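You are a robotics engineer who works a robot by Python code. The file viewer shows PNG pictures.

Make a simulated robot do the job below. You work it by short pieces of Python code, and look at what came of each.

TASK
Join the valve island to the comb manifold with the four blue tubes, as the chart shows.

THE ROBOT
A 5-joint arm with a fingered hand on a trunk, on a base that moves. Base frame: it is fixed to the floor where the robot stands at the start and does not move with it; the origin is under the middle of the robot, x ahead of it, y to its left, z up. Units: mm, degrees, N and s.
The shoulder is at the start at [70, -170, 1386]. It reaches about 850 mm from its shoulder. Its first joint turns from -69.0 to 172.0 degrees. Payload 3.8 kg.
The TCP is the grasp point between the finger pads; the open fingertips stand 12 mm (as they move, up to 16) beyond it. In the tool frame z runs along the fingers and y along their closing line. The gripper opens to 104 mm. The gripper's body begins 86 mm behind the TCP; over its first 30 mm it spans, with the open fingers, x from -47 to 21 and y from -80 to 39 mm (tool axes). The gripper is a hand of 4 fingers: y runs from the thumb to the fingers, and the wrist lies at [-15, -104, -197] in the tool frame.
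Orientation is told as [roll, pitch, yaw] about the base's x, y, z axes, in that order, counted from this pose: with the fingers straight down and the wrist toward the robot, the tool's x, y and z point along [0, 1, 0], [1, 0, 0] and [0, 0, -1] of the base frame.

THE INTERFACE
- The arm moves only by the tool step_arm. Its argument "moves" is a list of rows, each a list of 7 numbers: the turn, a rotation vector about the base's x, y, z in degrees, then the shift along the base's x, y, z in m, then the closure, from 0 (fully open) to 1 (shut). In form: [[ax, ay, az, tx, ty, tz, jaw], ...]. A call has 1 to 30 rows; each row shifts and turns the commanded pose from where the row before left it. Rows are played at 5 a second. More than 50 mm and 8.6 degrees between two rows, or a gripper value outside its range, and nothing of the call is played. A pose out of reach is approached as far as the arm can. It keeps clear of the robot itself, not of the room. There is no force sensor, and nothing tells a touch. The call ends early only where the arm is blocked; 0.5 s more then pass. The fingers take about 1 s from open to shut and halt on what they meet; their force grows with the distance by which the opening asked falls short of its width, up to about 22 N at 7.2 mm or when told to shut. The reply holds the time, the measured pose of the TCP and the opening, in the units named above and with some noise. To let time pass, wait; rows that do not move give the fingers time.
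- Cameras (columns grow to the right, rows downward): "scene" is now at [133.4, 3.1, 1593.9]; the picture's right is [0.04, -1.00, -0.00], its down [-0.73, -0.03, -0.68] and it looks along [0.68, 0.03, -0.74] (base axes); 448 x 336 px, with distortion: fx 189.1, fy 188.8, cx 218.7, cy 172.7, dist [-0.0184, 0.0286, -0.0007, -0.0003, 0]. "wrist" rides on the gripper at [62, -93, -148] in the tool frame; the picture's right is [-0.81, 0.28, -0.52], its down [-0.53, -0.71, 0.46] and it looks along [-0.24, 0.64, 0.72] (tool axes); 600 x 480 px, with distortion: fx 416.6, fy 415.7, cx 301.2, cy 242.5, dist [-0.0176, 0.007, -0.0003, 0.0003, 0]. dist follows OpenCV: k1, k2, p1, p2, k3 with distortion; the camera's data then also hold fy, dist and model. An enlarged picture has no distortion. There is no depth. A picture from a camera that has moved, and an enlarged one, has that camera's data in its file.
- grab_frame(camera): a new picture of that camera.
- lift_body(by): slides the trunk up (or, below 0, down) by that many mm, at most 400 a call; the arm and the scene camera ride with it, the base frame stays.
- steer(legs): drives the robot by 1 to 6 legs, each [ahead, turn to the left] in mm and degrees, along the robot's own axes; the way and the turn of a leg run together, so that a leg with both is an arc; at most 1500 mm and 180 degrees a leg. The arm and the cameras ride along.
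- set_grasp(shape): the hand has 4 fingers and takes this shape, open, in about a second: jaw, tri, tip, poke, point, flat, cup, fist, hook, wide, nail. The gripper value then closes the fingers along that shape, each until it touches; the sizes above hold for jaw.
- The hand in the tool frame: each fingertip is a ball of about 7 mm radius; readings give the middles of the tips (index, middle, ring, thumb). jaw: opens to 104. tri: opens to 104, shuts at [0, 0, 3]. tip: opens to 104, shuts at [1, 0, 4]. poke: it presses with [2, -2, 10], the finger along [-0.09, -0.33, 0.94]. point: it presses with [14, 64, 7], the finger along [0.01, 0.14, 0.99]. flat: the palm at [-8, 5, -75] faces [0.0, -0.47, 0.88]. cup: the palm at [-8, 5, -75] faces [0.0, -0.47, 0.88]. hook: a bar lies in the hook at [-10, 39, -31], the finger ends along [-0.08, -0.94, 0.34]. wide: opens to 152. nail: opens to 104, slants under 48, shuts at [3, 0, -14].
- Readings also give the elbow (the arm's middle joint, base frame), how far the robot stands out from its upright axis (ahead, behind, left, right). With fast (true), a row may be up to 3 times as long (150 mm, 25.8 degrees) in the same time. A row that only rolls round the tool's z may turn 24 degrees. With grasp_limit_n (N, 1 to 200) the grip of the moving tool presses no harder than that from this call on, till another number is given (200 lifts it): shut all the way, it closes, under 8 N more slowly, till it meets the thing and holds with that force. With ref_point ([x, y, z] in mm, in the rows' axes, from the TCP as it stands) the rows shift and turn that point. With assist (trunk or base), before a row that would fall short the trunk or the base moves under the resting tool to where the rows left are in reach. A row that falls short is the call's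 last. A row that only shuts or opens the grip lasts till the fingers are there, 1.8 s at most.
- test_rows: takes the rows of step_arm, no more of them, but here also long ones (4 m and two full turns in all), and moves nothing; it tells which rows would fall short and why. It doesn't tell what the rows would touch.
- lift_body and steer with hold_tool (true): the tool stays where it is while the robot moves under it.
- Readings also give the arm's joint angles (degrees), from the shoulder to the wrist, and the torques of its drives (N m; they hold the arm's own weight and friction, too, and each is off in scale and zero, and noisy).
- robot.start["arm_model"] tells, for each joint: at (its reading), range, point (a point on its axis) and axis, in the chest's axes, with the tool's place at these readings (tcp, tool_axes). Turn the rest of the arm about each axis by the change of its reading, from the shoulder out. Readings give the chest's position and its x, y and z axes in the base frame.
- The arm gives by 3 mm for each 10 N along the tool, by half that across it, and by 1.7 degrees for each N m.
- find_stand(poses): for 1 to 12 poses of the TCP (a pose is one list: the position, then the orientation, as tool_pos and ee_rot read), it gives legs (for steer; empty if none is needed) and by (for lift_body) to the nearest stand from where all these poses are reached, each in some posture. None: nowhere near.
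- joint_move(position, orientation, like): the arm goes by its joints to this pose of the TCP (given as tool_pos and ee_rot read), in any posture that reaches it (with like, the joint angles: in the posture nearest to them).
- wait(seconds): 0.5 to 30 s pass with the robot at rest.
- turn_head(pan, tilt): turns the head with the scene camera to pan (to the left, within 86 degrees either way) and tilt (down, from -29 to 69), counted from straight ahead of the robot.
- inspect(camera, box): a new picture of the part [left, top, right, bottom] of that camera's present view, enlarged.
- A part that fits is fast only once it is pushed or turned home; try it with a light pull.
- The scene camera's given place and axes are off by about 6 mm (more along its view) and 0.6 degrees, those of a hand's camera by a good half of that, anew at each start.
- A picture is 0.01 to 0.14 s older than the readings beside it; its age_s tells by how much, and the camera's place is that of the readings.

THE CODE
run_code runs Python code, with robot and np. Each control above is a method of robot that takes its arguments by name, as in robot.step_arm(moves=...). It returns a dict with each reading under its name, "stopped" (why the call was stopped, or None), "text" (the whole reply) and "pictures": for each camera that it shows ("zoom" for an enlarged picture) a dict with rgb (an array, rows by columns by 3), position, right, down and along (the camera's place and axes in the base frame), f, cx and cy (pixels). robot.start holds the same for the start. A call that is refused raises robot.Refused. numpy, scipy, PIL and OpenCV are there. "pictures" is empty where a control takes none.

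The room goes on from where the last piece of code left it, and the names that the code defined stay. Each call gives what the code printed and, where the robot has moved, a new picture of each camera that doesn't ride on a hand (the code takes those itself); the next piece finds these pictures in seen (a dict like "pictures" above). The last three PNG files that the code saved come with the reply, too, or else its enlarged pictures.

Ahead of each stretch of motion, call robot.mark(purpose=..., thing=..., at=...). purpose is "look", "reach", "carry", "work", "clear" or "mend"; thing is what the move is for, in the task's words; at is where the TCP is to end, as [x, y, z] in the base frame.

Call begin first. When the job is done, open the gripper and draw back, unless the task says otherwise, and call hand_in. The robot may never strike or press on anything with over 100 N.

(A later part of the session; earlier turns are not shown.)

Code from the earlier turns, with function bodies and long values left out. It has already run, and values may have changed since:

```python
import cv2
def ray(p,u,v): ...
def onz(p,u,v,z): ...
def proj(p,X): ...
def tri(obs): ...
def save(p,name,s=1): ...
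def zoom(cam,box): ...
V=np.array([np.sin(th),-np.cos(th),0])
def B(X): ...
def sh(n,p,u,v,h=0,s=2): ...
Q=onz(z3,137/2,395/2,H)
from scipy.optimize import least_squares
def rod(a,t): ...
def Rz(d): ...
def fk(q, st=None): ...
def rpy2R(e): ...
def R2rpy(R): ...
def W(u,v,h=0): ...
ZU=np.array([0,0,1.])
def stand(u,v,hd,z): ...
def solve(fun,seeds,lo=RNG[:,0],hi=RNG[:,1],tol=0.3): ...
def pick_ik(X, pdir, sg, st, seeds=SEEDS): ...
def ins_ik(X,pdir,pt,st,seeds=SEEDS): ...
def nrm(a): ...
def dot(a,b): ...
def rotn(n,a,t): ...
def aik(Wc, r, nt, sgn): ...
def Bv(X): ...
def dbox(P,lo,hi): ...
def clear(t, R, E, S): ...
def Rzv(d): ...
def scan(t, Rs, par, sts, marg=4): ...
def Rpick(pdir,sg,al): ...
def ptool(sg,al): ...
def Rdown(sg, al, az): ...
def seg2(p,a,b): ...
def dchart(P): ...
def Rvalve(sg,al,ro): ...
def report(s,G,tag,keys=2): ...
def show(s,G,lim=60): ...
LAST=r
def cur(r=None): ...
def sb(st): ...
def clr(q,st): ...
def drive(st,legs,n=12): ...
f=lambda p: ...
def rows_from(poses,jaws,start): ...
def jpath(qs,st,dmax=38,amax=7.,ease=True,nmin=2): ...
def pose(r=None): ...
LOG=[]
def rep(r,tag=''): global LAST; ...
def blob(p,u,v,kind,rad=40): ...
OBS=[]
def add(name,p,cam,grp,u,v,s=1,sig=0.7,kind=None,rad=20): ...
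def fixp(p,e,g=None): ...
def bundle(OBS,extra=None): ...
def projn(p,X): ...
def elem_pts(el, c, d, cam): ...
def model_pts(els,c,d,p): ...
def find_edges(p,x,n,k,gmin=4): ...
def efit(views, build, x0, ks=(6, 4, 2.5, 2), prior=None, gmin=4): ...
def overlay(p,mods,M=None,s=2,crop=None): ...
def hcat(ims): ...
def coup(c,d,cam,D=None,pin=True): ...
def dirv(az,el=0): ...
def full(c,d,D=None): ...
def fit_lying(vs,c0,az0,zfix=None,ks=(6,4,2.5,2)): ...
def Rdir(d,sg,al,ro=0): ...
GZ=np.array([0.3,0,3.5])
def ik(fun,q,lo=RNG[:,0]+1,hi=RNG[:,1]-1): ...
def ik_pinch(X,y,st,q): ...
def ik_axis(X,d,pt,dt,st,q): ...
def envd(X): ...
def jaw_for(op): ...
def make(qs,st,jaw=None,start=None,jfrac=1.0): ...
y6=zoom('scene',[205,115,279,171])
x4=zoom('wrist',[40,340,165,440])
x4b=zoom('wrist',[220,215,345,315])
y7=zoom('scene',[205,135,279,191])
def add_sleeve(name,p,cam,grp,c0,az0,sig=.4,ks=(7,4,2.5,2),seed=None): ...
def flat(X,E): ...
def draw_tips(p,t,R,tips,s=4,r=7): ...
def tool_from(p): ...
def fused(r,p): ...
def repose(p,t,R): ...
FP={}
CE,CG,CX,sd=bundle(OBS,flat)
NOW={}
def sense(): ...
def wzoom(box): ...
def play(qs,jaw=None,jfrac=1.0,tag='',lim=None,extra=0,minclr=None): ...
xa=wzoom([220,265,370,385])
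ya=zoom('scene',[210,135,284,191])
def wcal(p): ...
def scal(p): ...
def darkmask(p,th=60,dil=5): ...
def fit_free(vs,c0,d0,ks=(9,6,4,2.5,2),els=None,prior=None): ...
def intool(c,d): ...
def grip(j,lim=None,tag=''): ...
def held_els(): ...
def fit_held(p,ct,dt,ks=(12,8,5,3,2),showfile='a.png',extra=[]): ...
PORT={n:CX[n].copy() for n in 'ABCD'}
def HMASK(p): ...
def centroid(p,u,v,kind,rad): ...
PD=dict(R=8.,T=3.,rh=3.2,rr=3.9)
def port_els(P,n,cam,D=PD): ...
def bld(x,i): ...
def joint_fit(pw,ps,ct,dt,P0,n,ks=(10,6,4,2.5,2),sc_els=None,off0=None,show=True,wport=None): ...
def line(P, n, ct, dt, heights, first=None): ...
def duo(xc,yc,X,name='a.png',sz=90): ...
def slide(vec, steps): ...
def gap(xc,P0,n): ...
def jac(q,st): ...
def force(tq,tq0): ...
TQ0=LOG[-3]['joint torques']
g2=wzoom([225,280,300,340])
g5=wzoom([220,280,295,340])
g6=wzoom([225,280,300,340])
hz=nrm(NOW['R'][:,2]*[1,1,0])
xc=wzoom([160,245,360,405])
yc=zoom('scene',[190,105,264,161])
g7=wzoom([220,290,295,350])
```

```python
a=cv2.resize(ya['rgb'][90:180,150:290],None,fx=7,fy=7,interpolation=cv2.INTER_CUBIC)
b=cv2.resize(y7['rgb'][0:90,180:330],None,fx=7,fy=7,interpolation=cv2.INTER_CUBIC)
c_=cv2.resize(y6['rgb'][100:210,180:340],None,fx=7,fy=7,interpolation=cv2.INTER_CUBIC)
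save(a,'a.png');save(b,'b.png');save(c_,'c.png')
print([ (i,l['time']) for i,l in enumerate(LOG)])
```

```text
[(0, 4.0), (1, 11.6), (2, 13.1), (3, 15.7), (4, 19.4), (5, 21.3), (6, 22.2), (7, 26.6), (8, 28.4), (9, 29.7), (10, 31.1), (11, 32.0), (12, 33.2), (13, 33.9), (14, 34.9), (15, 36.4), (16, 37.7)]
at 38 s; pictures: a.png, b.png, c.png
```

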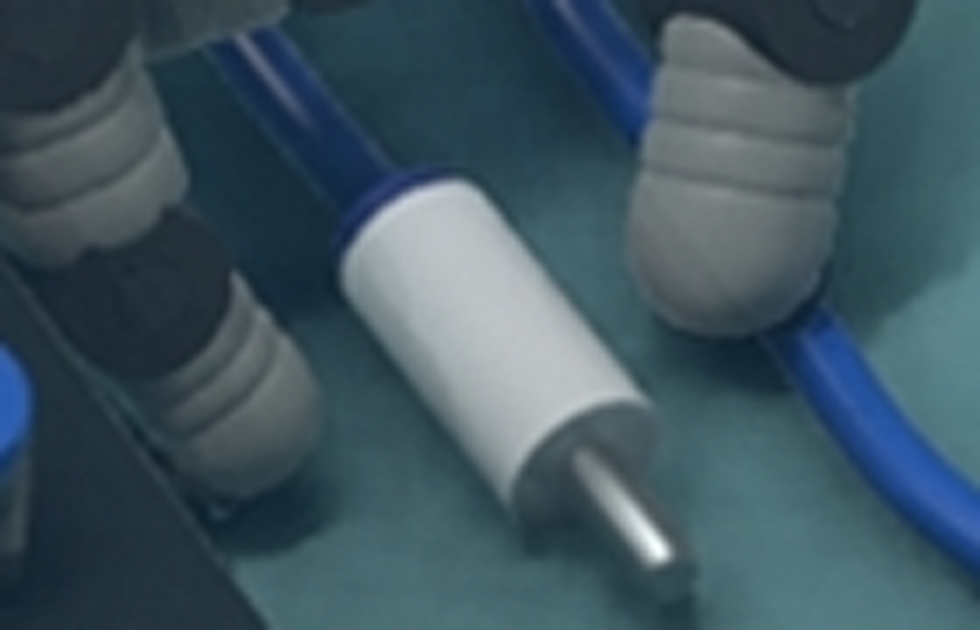

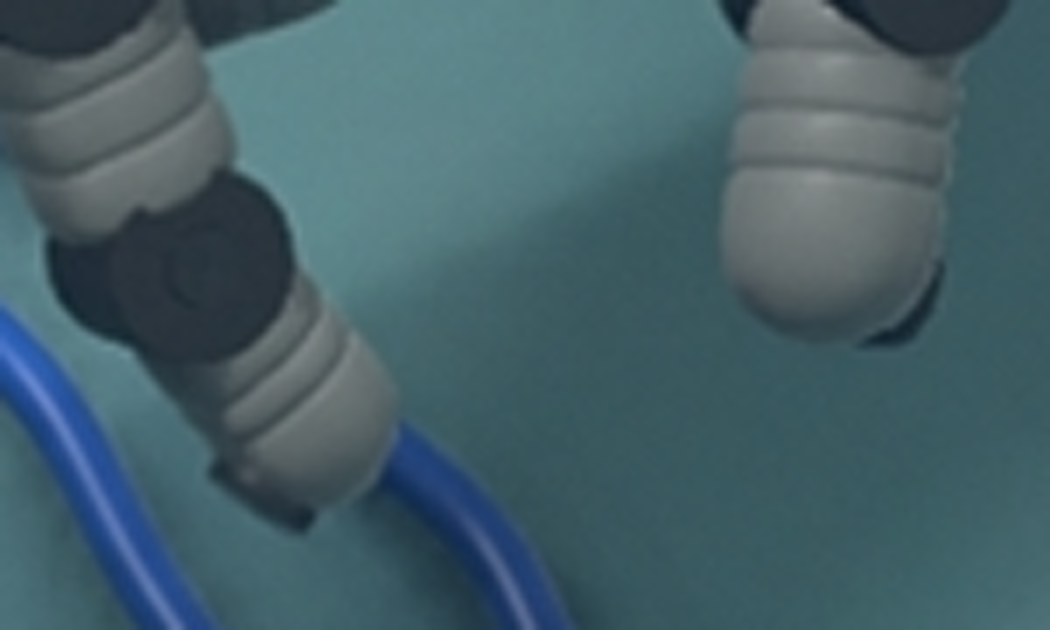

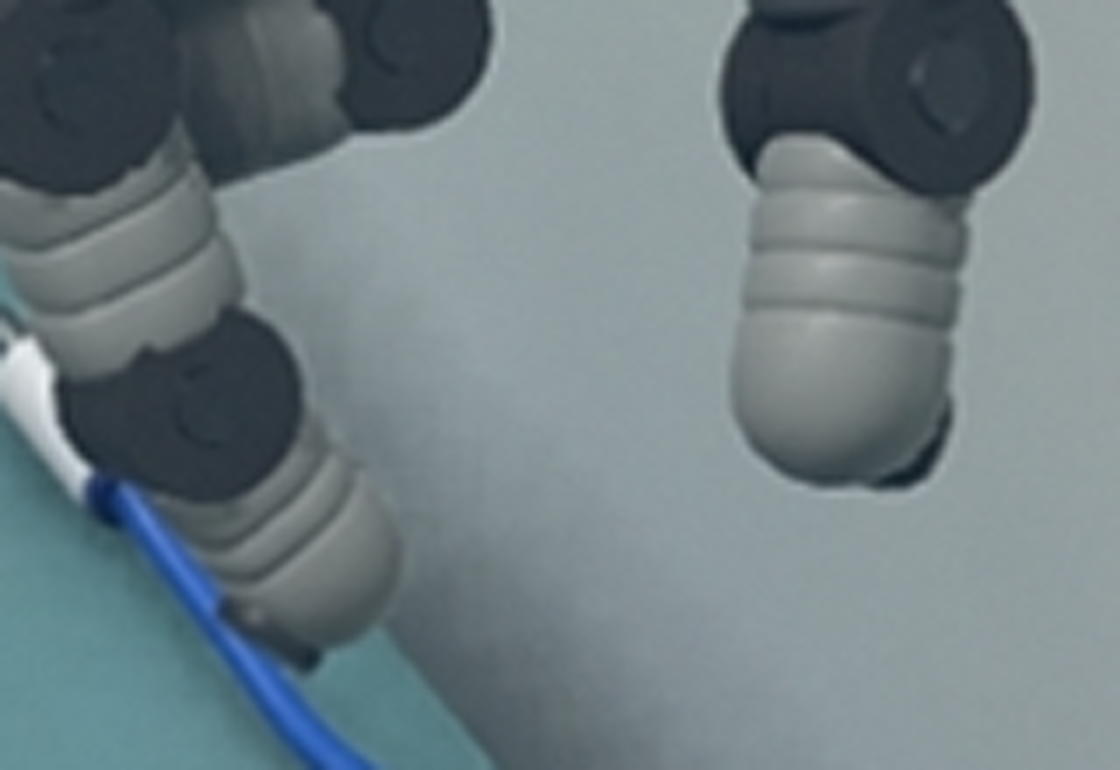

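```python
EXT=[]  # ('tip',pic,grp_s,grp_w,toolpose,point,u,v) or ('depth',name,pic,grp,depth,sig)
IDX=np.array([.8,21.4,4.3]); THB=np.array([0,-23,3.1])
FP['w5']=tool_from(xa)
for p,gs,gw,o,a,b in ((ya,'S5','w5',(150,90),(235,412),(732,235)),(y7,'S3','w4',(180,0),(311,422),(832,234)),(y6,'S1','w3',(180,100),(313,562),(841,379))):
    for pt,uv in ((IDX,a),(THB,b)): EXT.append(('tip',p,gs,gw,FP[gw],pt,o[0]+(uv[0]+.5)/7-.5,o[1]+(uv[1]+.5)/7-.5))
def add3d(name,p,grp,X,sig=.8):
    pf=wcal(p); u,v=proj(pf,X); OBS[:]=[o for o in OBS if not(o[0]==name and o[3]==grp)]; OBS.append((name,p,'w',grp,u,v,.6)); EXT.append(('depth',name,p,grp,(X-pf['position'])@pf['along'],sig))
def wport(p,P0,n,ks=(16,10,6,3,2)):
    pw=wcal(p); els=[('rim',PD['R'],0,95,265,15),('rim',PD['R'],-PD['T'],-85,85,15),('rim',PD['rr'],0,0,340,18)]
    x,M,e=efit([pw],lambda x,i:(els,x,n),P0,ks=ks); return x,e
pf=wcal(xa); pf['ks']=1.5; c1,d1,M,e=fit_free([pf],CX['t1n'],dirv(180)); add3d('t1n',xa,'w5',c1); print(B(c1),e)
pf=wcal(x4); pf['ks']=2; c1,az,M,e=fit_lying([pf],CX['t2n'],178); add3d('t2n',x4,'w4',c1,1.2); print(B(c1),e)
X,e=wport(x4b,CX['D'],ZU); add3d('D',x4b,'w4',X,1.2); print(B(X),e)
xB=wzoom([200,190,350,310]); X,e=wport(xB,CX['B']+V*3,ZU,(25,16,10,6,3,2)); print(B(X),e); add3d('B',xB,'w16',X); save(overlay(wcal(xB),[(port_els(0,0,0),X,ZU)]),'a.png')
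for n in 'BCD':
    u,v=proj(scal(yc),CX[n]); add(n,yc,'s','S16',u,v,1,.3,'hole',14)
for n in 'ABCD':
    u,v=proj(scal(ya),CX[n]); add(n,ya,'s','S5',u,v,1,.3,'hole',14)
add_sleeve('t1n',ya,'s','S5',CX['t1n'],180,seed=(552/2.5,348/2.5));
def bundle(OBS,extra=None):
    names=sorted({o[0] for o in OBS}); grps=sorted({o[3] for o in OBS}|{e[2] for e in EXT if e[0]=='tip'}|{e[3] for e in EXT})
    X0=[CX[n] if n in CX else tri([(o[1],o[4],o[5]) for o in OBS if o[0]==n])[0] for n in names]
    def un(x): return dict(s=x[:6],w=x[6:12]),dict(zip(grps,x[12:12+6*len(grps)].reshape(-1,6))),dict(zip(names,x[12+6*len(grps):].reshape(-1,3)))
    def f(x):
        E,G,X=un(x); r=[E['s']/[4,4,8,.4,.4,.4],E['w']/[2.5,2.5,5,.25,.25,.25]]+[G[g]/([.8,.8,.8,.05,.05,.05] if g[0]=='w' else [.7,.7,.5,.05,.05,.05]) for g in grps]
        cache={}
        def fp(p,c,g):
            if id(p) not in cache: cache[id(p)]=fixp(p,E[c],G[g])
            return cache[id(p)]
        for n,p,c,g,u,v,s in OBS: r.append((proj(fp(p,c,g),X[n])-[u,v])/s)
        for e in EXT:
            if e[0]=='tip': r.append((proj(fp(e[1],'s',e[2]),e[4][0]+G[e[3]][:3]+e[4][1]@e[5])-e[6:8])/1.2)
            else: p=fp(e[2],'w',e[3]); r.append([((X[e[1]]-p['position'])@p['along']-e[4])/e[5]])
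        if extra: r.append(extra(X,E))
        return np.concatenate(r)
    s=least_squares(f,np.r_[CE['s'],CE['w'],np.zeros(6*len(grps)),np.ravel(X0)],loss='soft_l1',f_scale=2,max_nfev=15)
    E,G,X=un(s.x); cov=np.linalg.inv(s.jac.T@s.jac); sd=un(np.sqrt(np.diag(cov)))
    res=s.fun[12+6*len(grps):]
    for o,e in zip(OBS,res[:2*len(OBS)].reshape(-1,2)):
        if np.abs(e).max()>2.5: print('  big',o[0],o[3],e)
    print('ext',res[2*len(OBS):])
    return E,G,X,sd
CE0=dict(CE)
CE,CG,CX,sd=bundle(OBS,flat)
print({k:np.round(v,2).tolist() for k,v in CE.items()},sd[0]); print({k:np.round(v[:3],1).tolist() for k,v in CG.items()})
for n in ('A','B','C','D','t1n','t2n','t3n','t4n','cFL','chT'): print(n,B(CX[n]),sd[2][n])
```

```text
[185.  393.2  -1. ] 0.1371215399164835
[ 61.4 424.6  -0.5] 0.1310333939803862
[161.  330.9  48.9] 0.41779858559696953
[232.9 160.6  13.4] 0.6293064623805091
t1n S5 [184.8 394.9  -0.9] 180.4 0.4
  big t1n w0 [-0.5  3.2]
  big B w16 [3.3 0.8]
ext [   1.4    0.2   -1.8    0.9    2.5    0.2    0.5    2.     2.4   -0.7
   -0.2    0.7   -1.     0.4    5.3 -211.5    0.3   -0.6    0.2    0.
   -0.3   -0.1    0.2   -0.9    0.3    0.4]
{'s': [-1.47, 0.3, 0.56, -0.08, -0.22, 0.28], 'w': [0.39, -1.36, 1.65, -0.1, 0.12, -0.36]} {'s': array([1.4, 1.2, 1.3, 0.1, 0.1, 0.1]), 'w': array([0.8, 0.9, 0.6, 0.1, 0.1, 0.1])}
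{'S0': [-0.0, -0.0, -0.0], 'S1': [0.0, 0.0, 0.0], 'S16': [0.0, -0.0, -0.0], 'S3': [-0.0, -0.0, -0.0], 'S5': [0.0, -0.0, -0.0], 'w0': [-0.0, 0.0, -0.0], 'w1': [0.0, 0.0, 0.0], 'w16': [0.1, 0.1, 0.4], 'w2': [-0.0, -0.0, 0.0], 'w3': [-0.1, 0.1, 0.0], 'w4': [0.1, 0.1, 0.0], 'w5': [-0.0, -0.3, -0.1]}
A [267.5 327.5  44. ] [0.8 0.6 0.7]
B [231.5 327.4  43.8] [0.7 0.6 0.7]
C [195.5 327.3  44. ] [0.7 0.5 0.7]
D [159.5 327.2  44. ] [0.7 0.5 0.7]
t1n [184.8 394.8  -0.8] [0.7 0.6 0.8]
t2n [ 61.4 424.9  -1.1] [0.6 0.5 0.8]
t3n [234.8 542.8  -0.9] [0.9 0.8 0.8]
t4n [ 92.2 584.1  -0.9] [1.5 1.  0.8]
cFL [ 6.5 -4.7 -8.2] [1.1 1.  1.1]
chT [ 85.  209.5 255.8] [1.  0.7 1.2]
at 38 s; pictures: a.png
```

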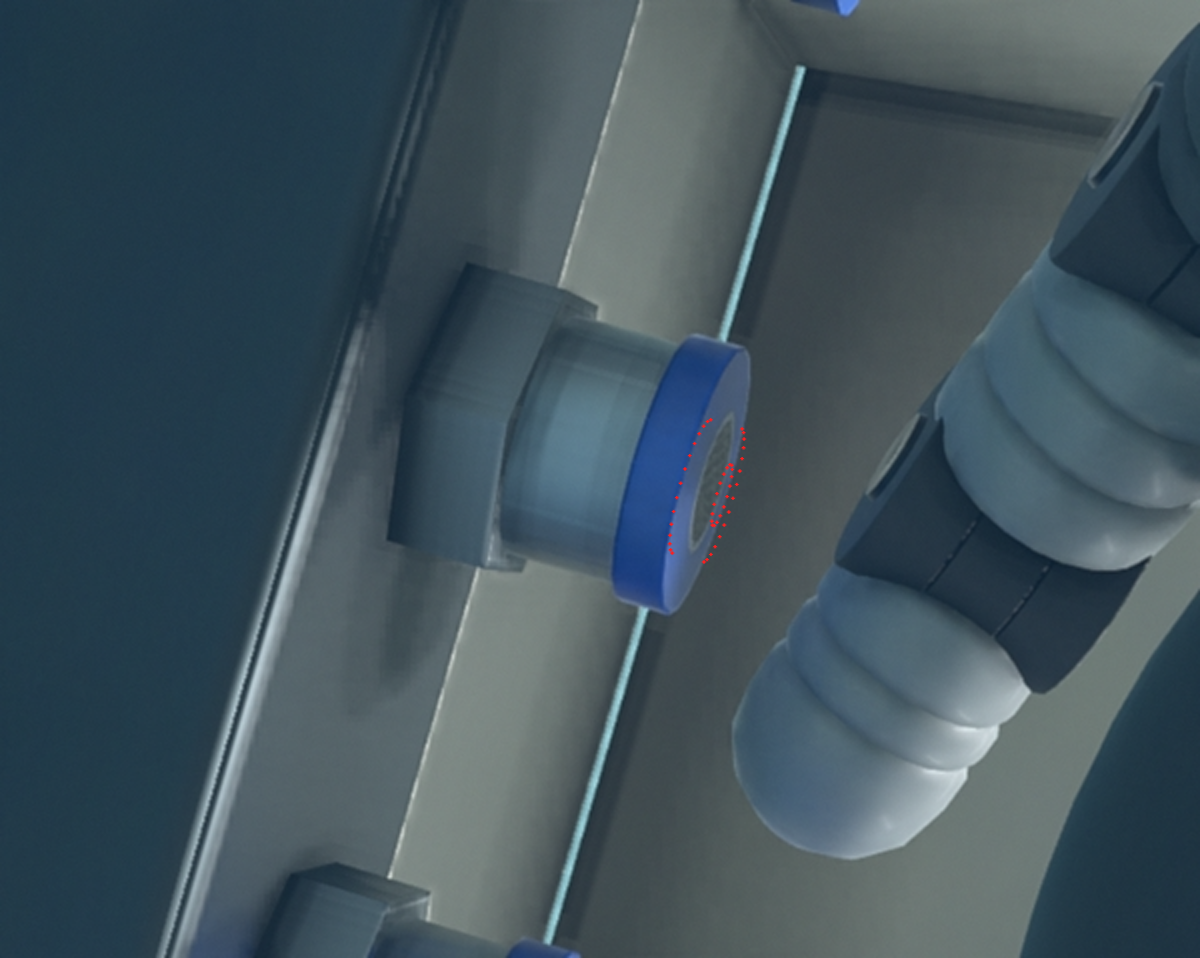

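```python
def wport(p,P0,n,seed=None,ks=(10,6,3,2),freeR=False):
    pw=wcal(p)
    if seed is not None: o,dd=ray(pw,*seed); P0=o+dd*((P0-o)@dd)
    dep=(P0-pw['position'])@pw['along']
    el=lambda x:[('rim',x[3],0,95,265,19),('rim',x[3],-x[4],-85,85,19),('side',x[3],-x[4]+.5,-.5,5),('rim',x[5],0,0,340,18)]
    x,M,e=efit([pw],lambda x,i:(el(x),x[:3],n),np.r_[P0,7.7,3.3,3.5],ks=ks,prior=lambda x:[((x[:3]-pw['position'])@pw['along']-dep)*5,(x[4]-3.3)*2])
    return x,e,overlay(pw,[(el(x),x[:3],n)],M[0],2,600)
ims=[]
for p,n,seed in ((xB,'B',(356,240)),(x4b,'D',(330,153))):
    x,e,im=wport(p,CX[n],ZU,seed); ims.append(im); print(n,B(x[:3]),np.round(x[3:],2).tolist(),e,(x[:3]-wcal(p)['position'])@wcal(p)['along'])
save(hcat(ims),'a.png')
# the seated coupling at A, fully seen now
pf=wcal(xc); pf['ks']=1.3
els=[('side',7,-6,13,16,(1,)),('side',7,-6,13,16,(-1,))]
for sgn in (1,-1):
    a,_=model_pts([('side',7,0,13,2,(sgn,))],CX['A']+14.5*ZU,-ZU,pf); print(sgn,a*1.5)
```

```text
B [230.4 327.9  40.8] [8.08, 2.98, 2.44] 0.23125467048801318 191.6853244415417
D [159.4 327.3  43.9] [7.86, 3.24, 3.48] 0.3365402860012421 252.2614715034126
1 [[662.2 354.2]
 [542.4 316.7]]
-1 [[621.5 489.1]
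 [500.2 449.7]]
at 38 s; pictures: a.png
```

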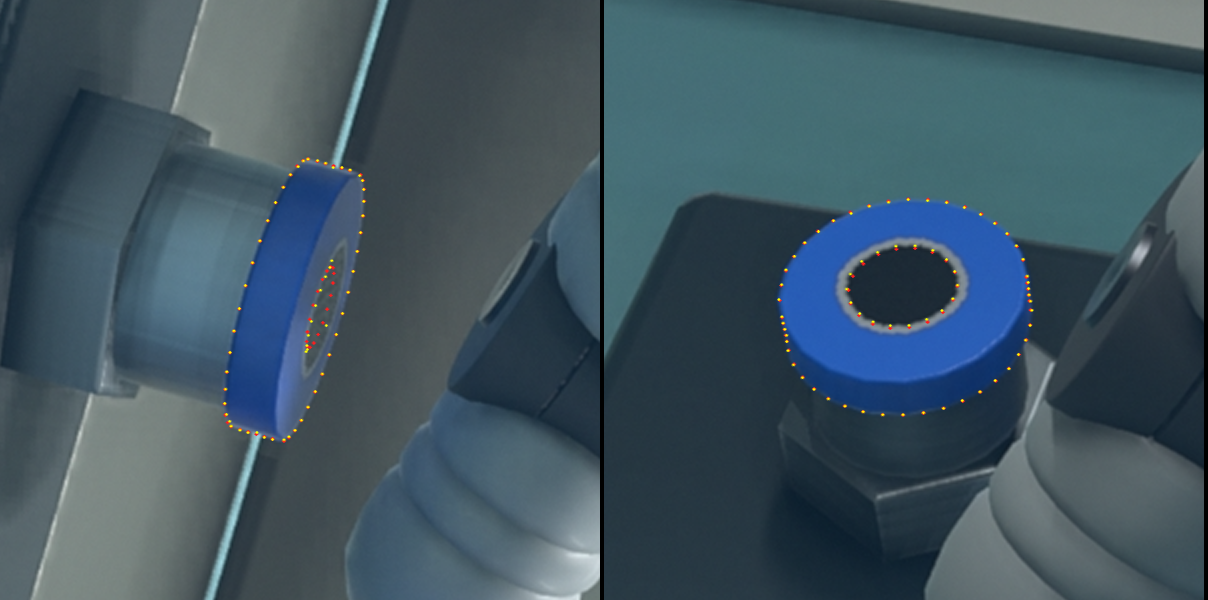

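```python
PD.update(R=8.,T=3.,rr=3.5)
def pels(cs=0.5):
    if cs>0.25: return [('rim',8,0,100,260,17),('rim',8,-3,-80,80,17),('side',8,-2.4,-.6,8)]
    if cs>0.05: return [('rim',8,0,110,250,11),('rim',8,-3,-70,70,11),('side',8,-2.4,-.6,12)]
    return [('rim',8,0,-70,70,11),('rim',8,-3,-70,70,11),('side',8,-2.4,-.6,12)]
def wport(p,P0,n,seed=None,ks=(10,6,3,2),sd=4.,pw=None):
    pw=pw or wcal(p)
    if seed is not None: o,dd=ray(pw,*seed); P0=o+dd*((P0-o)@dd)
    dep=(P0-pw['position'])@pw['along']; els=pels(nrm(pw['position']-P0)@n)
    x,M,e=efit([pw],lambda x,i:(els,x,n),P0,ks=ks,prior=lambda x:[((x-pw['position'])@pw['along']-dep)/sd])
    return x,e,M,els
EXT[:]=[e for e in EXT if not(e[0]=='depth' and e[1] in 'BD')]
for p,n,seed,g in ((xB,'B',(356,240),'w16'),(x4b,'D',(330,153),'w4')):
    x,e,M,els=wport(p,CX[n],ZU,seed); print(n,B(x),e); add3d(n,p,g,x,1.5)
CE,CG,CX,sd=bundle(OBS,flat)
print({k:np.round(v,2).tolist() for k,v in CE.items()},sd[0]); print({k:np.round(v[:3],1).tolist() for k,v in CG.items()})
for n in ('A','B','C','D','t1n','t2n','t3n','t4n','cFL','chT'): print(n,B(CX[n]),sd[2][n])
pf=wcal(xa); pf['ks']=1.5; c1,d1,M,e=fit_free([pf],CX['t1n'],dirv(180)); t_,R_=FP['w5']; a,b=R_.T@(c1-t_),R_.T@d1; print('first grip',a,b,'offset',(a-GZ)@np.array([-b[2],0,b[0]]))
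```

```text
B [230.4 328.6  40.9] 0.2225098443256442
D [158.7 325.7  41.9] 0.21171697120388477
  big t1n w0 [-0.5  3.2]
  big B w16 [-2.9  0.8]
ext [ 1.3  0.2 -1.9  0.8  2.5  0.1  0.6  1.9  2.5 -0.8 -0.2  0.7 -1.   0.4
  0.5 -1.7  0.3 -0.5  0.2  0.  -0.3 -0.1  0.6 -1.5  0.6  0.3]
{'s': [-1.44, 0.31, 0.57, -0.09, -0.23, 0.28], 'w': [0.48, -1.15, 1.61, -0.08, 0.14, -0.36]} {'s': array([1.4, 1.2, 1.3, 0.1, 0.1, 0.1]), 'w': array([0.9, 1. , 0.5, 0.1, 0.1, 0.1])}
{'S0': [-0.0, -0.0, -0.0], 'S1': [0.0, 0.0, 0.0], 'S16': [0.0, -0.0, -0.0], 'S3': [-0.0, -0.0, -0.0], 'S5': [0.0, -0.0, -0.0], 'w0': [-0.0, 0.0, -0.0], 'w1': [0.0, 0.0, 0.0], 'w16': [0.1, 0.1, 0.4], 'w2': [-0.0, -0.0, 0.0], 'w3': [-0.1, 0.1, 0.0], 'w4': [0.0, 0.1, 0.1], 'w5': [-0.1, -0.2, -0.0]}
A [267.5 327.5  43.9] [0.9 0.6 0.9]
B [231.5 327.4  43.7] [0.8 0.5 0.9]
C [195.5 327.3  43.9] [0.8 0.5 0.9]
D [159.5 327.3  43.9] [0.8 0.5 0.9]
t1n [184.8 394.8  -0.8] [0.8 0.6 0.9]
t2n [ 61.4 424.9  -1.1] [0.7 0.5 0.9]
t3n [234.8 542.8  -0.9] [1.  0.8 1. ]
t4n [ 92.2 584.1  -0.9] [1.5 1.1 1. ]
cFL [ 6.5 -4.6 -8.2] [1.1 1.  1.1]
chT [ 85.  209.5 255.8] [1.1 0.7 1.3]
first grip [ 1.4 -0.   6. ] [0.9 0.  0.5] offset 1.5225816037214082
at 38 s; pictures: none, as the robot has not moved
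```

```python
import inspect as _i, types
def gn(f,x,it=5,c=2.):
    x=np.array(x,float)
    for k in range(it):
        r=f(x); Jm=np.stack([(f(x+np.eye(len(x))[i]*1e-4)-r)/1e-4 for i in range(len(x))],1)
        dx=np.zeros(len(x))
        for _ in range(6):
            w=(1+((r+Jm@dx)/c)**2)**-.25; dx=-np.linalg.lstsq(Jm*w[:,None],r*w,rcond=None)[0]
        x+=dx
        if np.abs(dx).max()<.02: break
    return types.SimpleNamespace(x=x,fun=f(x),jac=Jm*w[:,None])
_ls=least_squares
def run_bundle():
    global least_squares,CE,CG,CX,sd
    least_squares=lambda f,x,**k:gn(f,x)
    try: CE,CG,CX,sd=bundle(OBS,flat)
    finally: least_squares=_ls
    print({k:np.round(v,2).tolist() for k,v in CE.items()},sd[0]); print({k:np.round(v[:3],1).tolist() for k,v in CG.items()})
run_bundle()
for n in ('A','B','C','D','t1n','t2n','t3n','t4n','cFL','cBL','chT'): print(n,B(CX[n]),sd[2][n])
pf=wcal(xa); pf['ks']=1.5; c1,d1,M,e=fit_free([pf],CX['t1n'],dirv(180)); t_,R_=FP['w5']; a,b=R_.T@(c1-t_),R_.T@d1; print('first grip',a,b,'offset',(a-GZ)@np.array([-b[2],0,b[0]]))
```

```text
big t1n w0 [-0.3  3.8]
ext [ 1.7 -0.3 -1.4  0.2  1.3 -1.1 -0.6  0.7  1.2 -0.9 -1.3  0.5 -0.2  0.7
  0.  -1.4  0.3 -0.6  0.3 -0.  -0.3 -0.1  0.  -0.3  0.1  0.2]
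{'s': [-1.32, 0.45, 2.11, -0.11, -0.18, 0.34], 'w': [0.3, 0.77, 1.52, 0.02, 0.17, -0.29]} {'s': array([1.3, 1.2, 1.2, 0.1, 0.1, 0.1]), 'w': array([0.6, 0.7, 0.5, 0.1, 0.1, 0.1])}
{'S0': [-0.0, -0.0, -0.0], 'S1': [0.2, 0.3, 0.1], 'S16': [0.1, -0.0, -0.1], 'S3': [-0.2, -0.1, 0.1], 'S5': [-0.1, -0.1, -0.0], 'w0': [0.5, 0.0, -0.4], 'w1': [0.4, 0.3, 0.5], 'w16': [0.0, 0.1, 0.7], 'w2': [-0.4, -0.3, -0.0], 'w3': [-0.7, 0.4, -0.1], 'w4': [0.3, 0.2, -0.2], 'w5': [-0.1, -1.1, -0.3]}
A [268.1 328.6  42.2] [0.6 0.6 0.5]
B [232.1 328.4  42.1] [0.6 0.5 0.5]
C [196.1 328.3  42.2] [0.6 0.5 0.5]
D [160.1 328.2  42.2] [0.6 0.5 0.5]
t1n [185.  395.9  -2.5] [0.6 0.5 0.6]
t2n [ 61.6 425.7  -2.8] [0.5 0.5 0.6]
t3n [234.9 543.8  -2.5] [0.8 0.7 0.7]
t4n [ 92.5 585.6  -2.6] [1.4 0.9 0.7]
cFL [ 7.2 -4.2 -9.8] [0.9 1.  0.9]
cBL [  4.8 609.3  -9.7] [1.3 1.  0.9]
chT [ 85.7 210.4 254.2] [0.9 0.7 1. ]
first grip [ 0.7 -1.2  6.8] [0.9 0.  0.5] offset 2.571045414726285
at 38 s; pictures: none, as the robot has not moved
```

```python
PORT={n:CX[n].copy() for n in 'ABCD'}; HT=850.3
pw=wcal(xc); pw['ks']=1.
els=[('side',7,-6,12,16,(1,)),('side',7,9.5,12.5,6,(-1,)),('side',8,15.1,16.9,8),('rim',8,17.5,-70,70,11),('rim',7,14,-70,70,11)]
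c0=PORT['A']+14.5*ZU
c1,d1,M,e=fit_free([pw],c0,-ZU,(10,6,4,2),els=els,prior=lambda c,d:(d+ZU)*30); a,b=intool(c1,d1); print(B(c1),Bv(Q+d1).round(3).tolist(),e,a,b)
save(overlay(pw,[(els,c1,d1)],M[0],1.5),'a.png')
hz=nrm(NOW['R'][:,2]*[1,1,0]); sh_=(c1+2*ZU+0.7*hz)-(NOW['t']+NOW['R']@GZ); print('shift',Bv(Q+sh_))
```

```text
[268.4 329.3  56.1] [-0.015, -0.001, -1.0] 0.1690120169059951 [-6.2 -2.3  9.1] [0.9 0.  0.5]
shift [ 7.3 -5.4  5.1]
at 38 s; pictures: a.png
```

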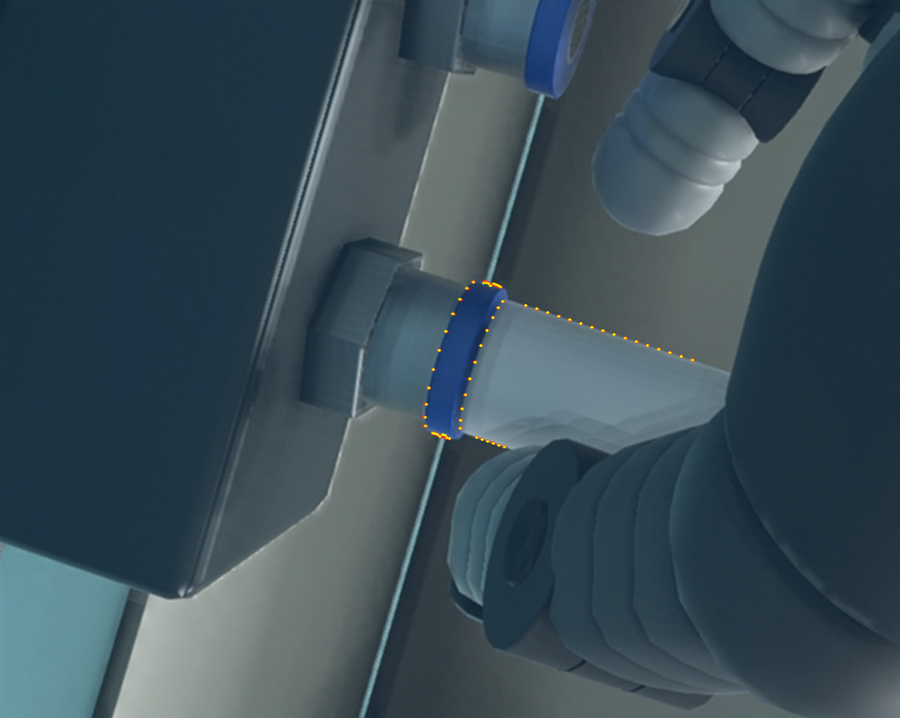

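```python
robot.mark(purpose='mend',thing='coupling in comb port A, grip again after the slip',at=[float(x) for x in NOW['t']+sh_])
ct,dt=GZ.copy(),NOW['R'].T@(-ZU)
r=play(slide(sh_,[.4,.8,1])); TQ0=LAST['joint torques']
r=grip(1.0); print(force(LAST['joint torques'],TQ0))
g8=wzoom([215,275,290,335])
robot.mark(purpose='work',thing='light pull on the coupling in comb port A',at=[float(x) for x in NOW['t']+4*ZU])
r=play(slide(ZU,[3,5.5,7.5]),extra=1); print(LAST['fingertips'],LAST['joint torques'],force(LAST['joint torques'],TQ0))
g9=wzoom([215,275,290,335]); save(hcat([g8['rgb'],g9['rgb']]),'a.png')
xc=wzoom([160,245,360,405]); yc=zoom('scene',[190,105,264,161]); duo(xc,yc,PORT['A'],'b.png')
```

```text
rows 3 clear [ 62.6  43.8 106.1 120.4  17.4 485.1]
 t=38.9 stop None tcpB [267.  329.2  60.3] open 29.2 q [-28.7 102.6  79.7  71.3  -3.6] st [-321.4  110.4   20.2 1096.8] fk-err [ 1.7 -1.3  0.4] 0.16
   off target (B) [-0.5 -0.6  0.6]
 t=40.8 stop None tcpB [267.  329.3  60.3] open 8.3 q [-28.6 102.6  79.7  71.3  -3.6] st [-321.2  110.3   20.2 1096.8] fk-err [ 2.  -0.8  1.1] 0.09
[[1.7, 10.7, 4.0], [-8.1, -3.5, -54.1], [-25.1, -5.9, -61.6], [0.4, -10.9, 2.9]]
[ 0.5 -0.2 -0.9]
rows 4 clear [ 69.6  44.4 107.2 119.5  22.8 484.1]
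 t=42.0 stop None tcpB [268.5 330.3  66.2] open 8.3 q [-28.2 103.   79.3  72.3  -3.1] st [-321.6  110.3   20.2 1097.1] fk-err [-0.2 -1.1  0.8] 0.17
   off target (B) [-0.   0.6 -1.8]
[[1.7, 10.7, 4.0], [-8.1, -0.8, -57.7], [-25.6, -3.3, -66.3], [1.9, -11.0, 2.5]] [10.42, 16.93, 0.87, -0.76, 0.23, 0.94, -0.1] [-0.   0.9 -9.9]
at 42 s; pictures: scene, a.png, b.png
```

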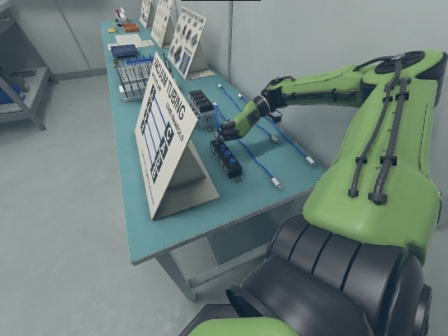

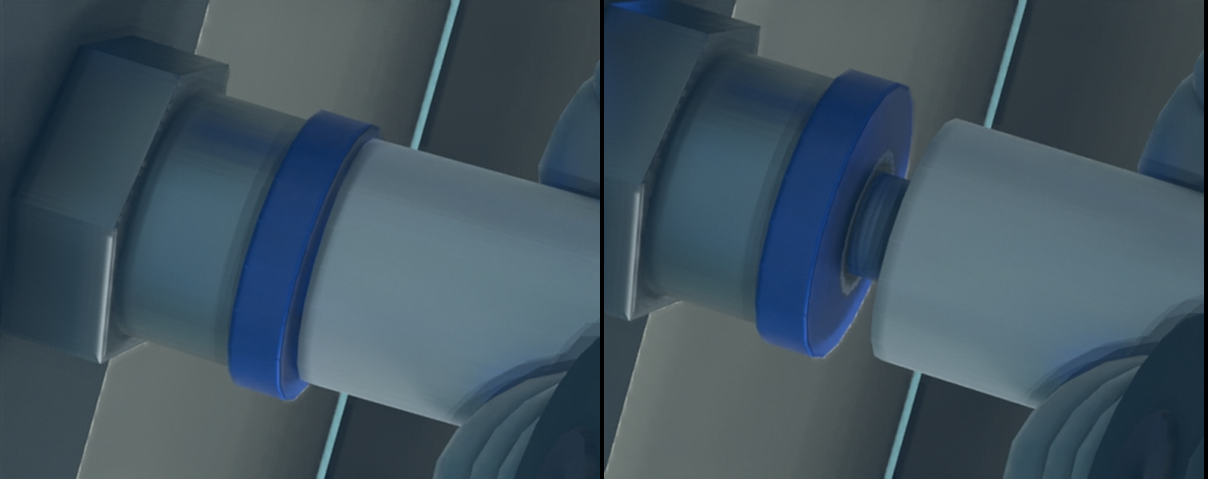

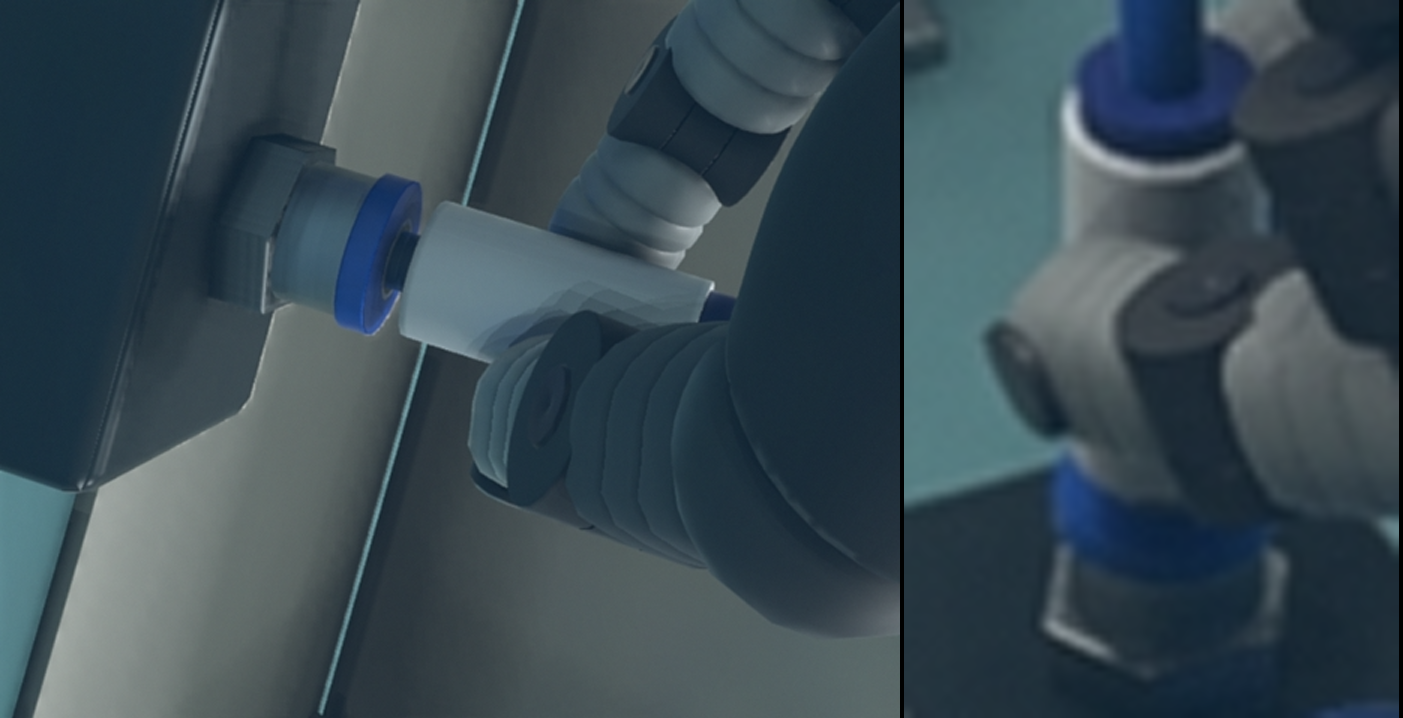

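```python
robot.mark(purpose='work',thing='press the coupling home in comb port A',at=[float(x) for x in NOW['t']-7*ZU])
r=play(slide(-ZU,[4,8,11,13,14.5]),extra=1); print(LAST['fingertips'],LAST['joint torques'],force(LAST['joint torques'],TQ0))
g10=wzoom([220,275,295,335]); save(hcat([g8['rgb'],g10['rgb']]),'a.png')
xc=wzoom([160,245,360,405]); yc=zoom('scene',[190,105,264,161]); duo(xc,yc,PORT['A'],'b.png')
```

```text
rows 6 clear [ 57.9  42.6 101.9 120.2  11.2 484.9]
 t=43.4 stop None tcpB [266.5 331.4  59.1] open 8.3 q [-28.2 102.1  79.6  71.3  -3.3] st [-325.   108.6   20.2 1092.4] fk-err [-1.7  0.5 -1.2] 0.20
   off target (B) [-1.2 -0.6  6.8]
[[0.6, 11.8, 4.2], [-8.1, -0.8, -57.7], [-25.6, -3.3, -66.3], [-0.3, -10.4, 2.7]] [3.2, 11.68, 0.72, -0.89, 0.23, -0.61, 0.38] [-1.3 -1.1  9.5]
at 43 s; pictures: scene, a.png, b.png
```

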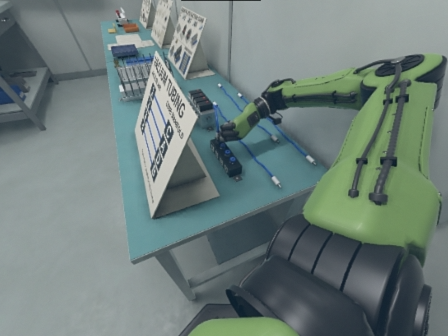

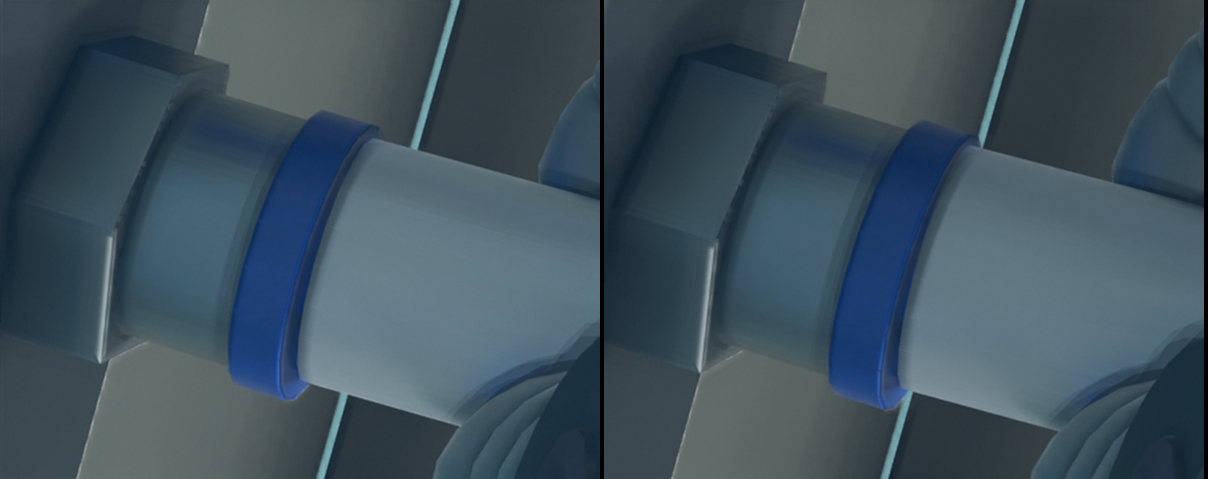

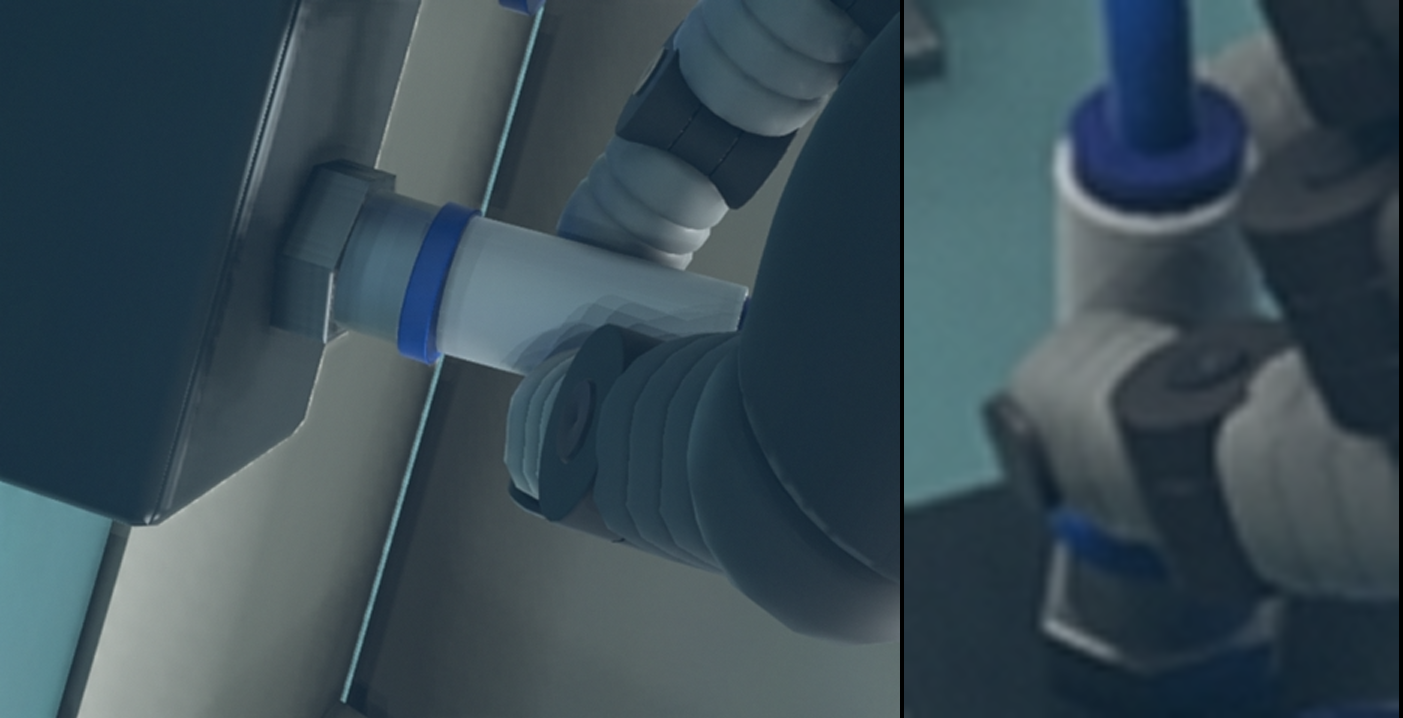

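```python
r=play(slide(-ZU,[2,3.5,4.8]),extra=1); print(LAST['fingertips'],LAST['joint torques'],force(LAST['joint torques'],TQ0))
g11=wzoom([225,275,300,335]); save(hcat([g10['rgb'],g11['rgb']]),'a.png')
xc=wzoom([160,245,360,405]); yc=zoom('scene',[190,105,264,161]); duo(xc,yc,PORT['A'],'b.png')
```

```text
rows 4 clear [ 58.5  44.  102.2 122.6  12.8 487.2]
 t=44.5 stop None tcpB [267.1 332.   55.8] open 8.4 q [-28.6 102.1  79.7  70.6  -3.7] st [-324.5  108.3   20.2 1092.7] fk-err [-1.   1.1 -1. ] 0.14
   off target (B) [0.4 1.  1.6]
[[0.6, 11.8, 4.2], [-8.1, -0.8, -57.7], [-25.6, -3.3, -66.3], [-4.6, -10.7, 2.4]] [1.89, 11.46, 0.77, -0.43, 0.24, -0.82, 0.57] [-1.9  0.6 12.9]
at 44 s; pictures: scene, a.png, b.png
```

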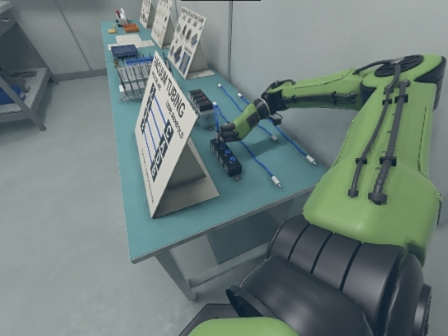

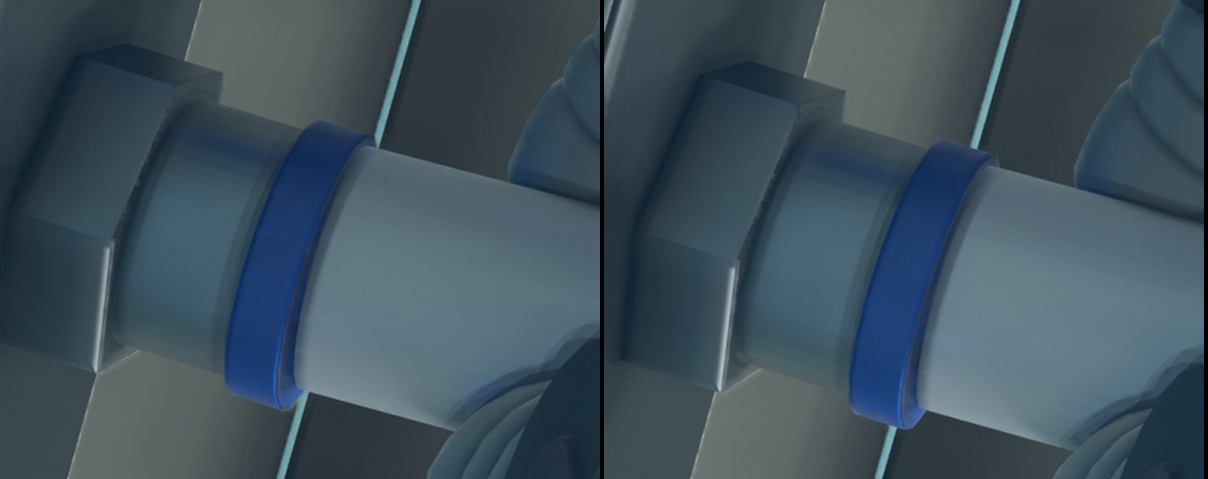

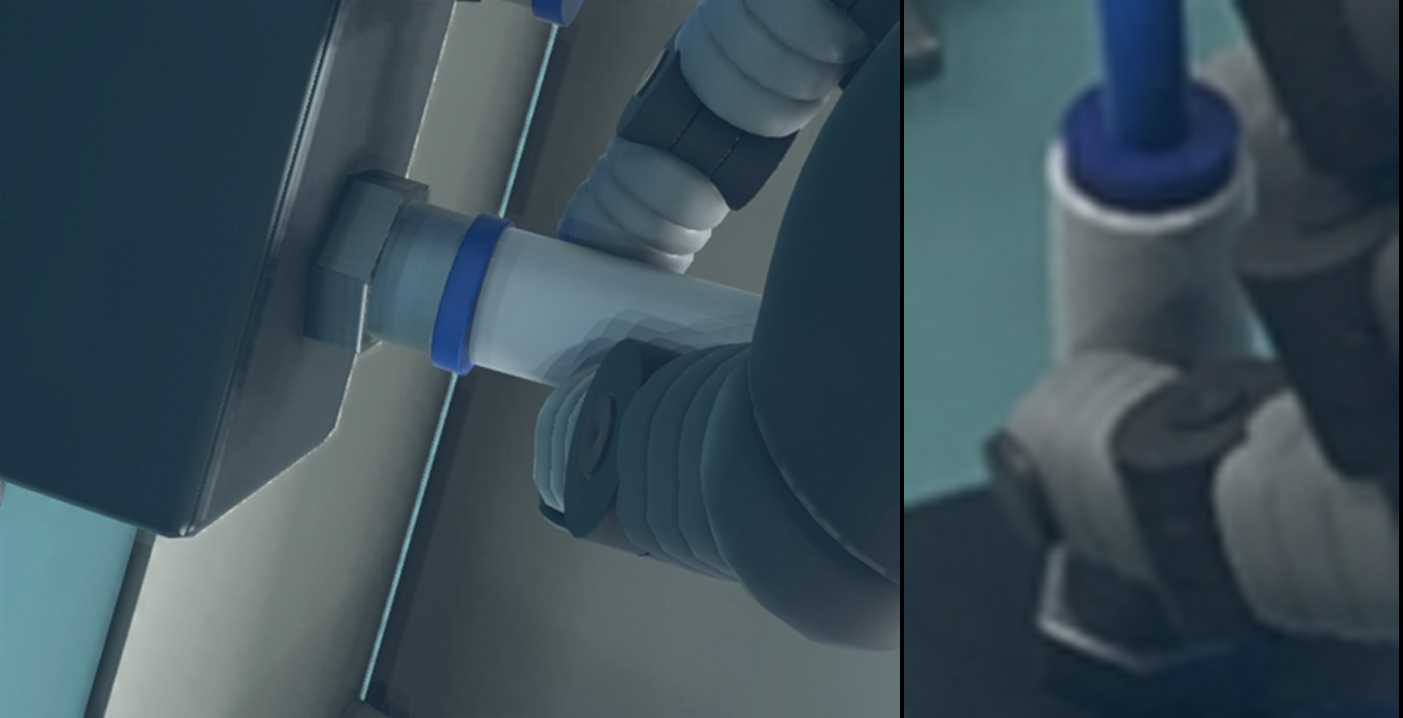

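```python
robot.mark(purpose='work',thing='light pull on the coupling in comb port A',at=[float(x) for x in NOW['t']+6*ZU])
r=play(slide(ZU,[4,8,10.5]),extra=1); print(LAST['fingertips'],LAST['joint torques'],force(LAST['joint torques'],TQ0))
g12=wzoom([222,272,297,332]); save(hcat([g11['rgb'],g12['rgb']]),'a.png')
# plan the way to the second tube
st=NOW['st'].copy(); st2=st.copy(); st2[2]-=18.5
d=dirv(177.9); y=np.cross(-ZU,d); c=CX['t2n']
for dh in (0,60,90):
    q,e=ik_pinch(c-2*d+ZU*dh,y,st2,[-57,138,82,81,79]); t,R,P=fk(q,st2); print(dh,q,round(e,2),'al',np.degrees(np.arcsin(R[:,2]@d)).round(1),clr(q,st2),'before turn',B(fk(q,st)[0]),B(fk(q,st)[2][3]),clr(q,st))
```

```text
rows 4 clear [ 64.6  45.5 105.7 120.9  18.4 485.6]
 t=45.3 stop None tcpB [266.4 330.3  58.3] open 8.4 q [-28.8 102.5  79.8  70.9  -3.5] st [-322.5  110.9   20.2 1097.1] fk-err [ 1.5 -0.8  1.1] 0.11
   off target (B) [-0.5 -0.5 -6.8]
[[1.7, 11.9, 4.4], [-8.1, -0.8, -57.7], [-25.6, -3.3, -66.3], [-1.7, -10.5, 1.7]] [8.19, 15.41, 0.72, -0.86, 0.26, 0.24, 0.07] [-1.6  0.8 -3.4]
0 [-55.4 138.3  82.7  78.6  78.1] 0.0 al 33.5 [ 12.6  53.7 154.7 231.9  45.1 567.3] before turn [145.6 286.4  -0. ] [291.7 352.4 156.1] [ 12.6 199.4  -0.6  83.7  -9.4 427.7]
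60 [-51.1 139.8  79.8  89.6  84.9] 0.0 al 39.7 [ 67.5  53.1 170.1 234.8  61.7 553. ] before turn [145.9 286.4  59.7] [307.3 347.8 201.9] [ 67.5 203.8  20.3 102.2  34.2 413.1]
90 [-48.2 140.2  79.   93.8  87.8] 0.0 al 41.3 [ 96.2  53.  180.8 242.8  82.5 551.3] before turn [146.  286.3  89.7] [311.  346.7 228. ] [ 96.2 203.2  31.4 121.   63.3 411.9]
at 45 s; pictures: scene, a.png
```

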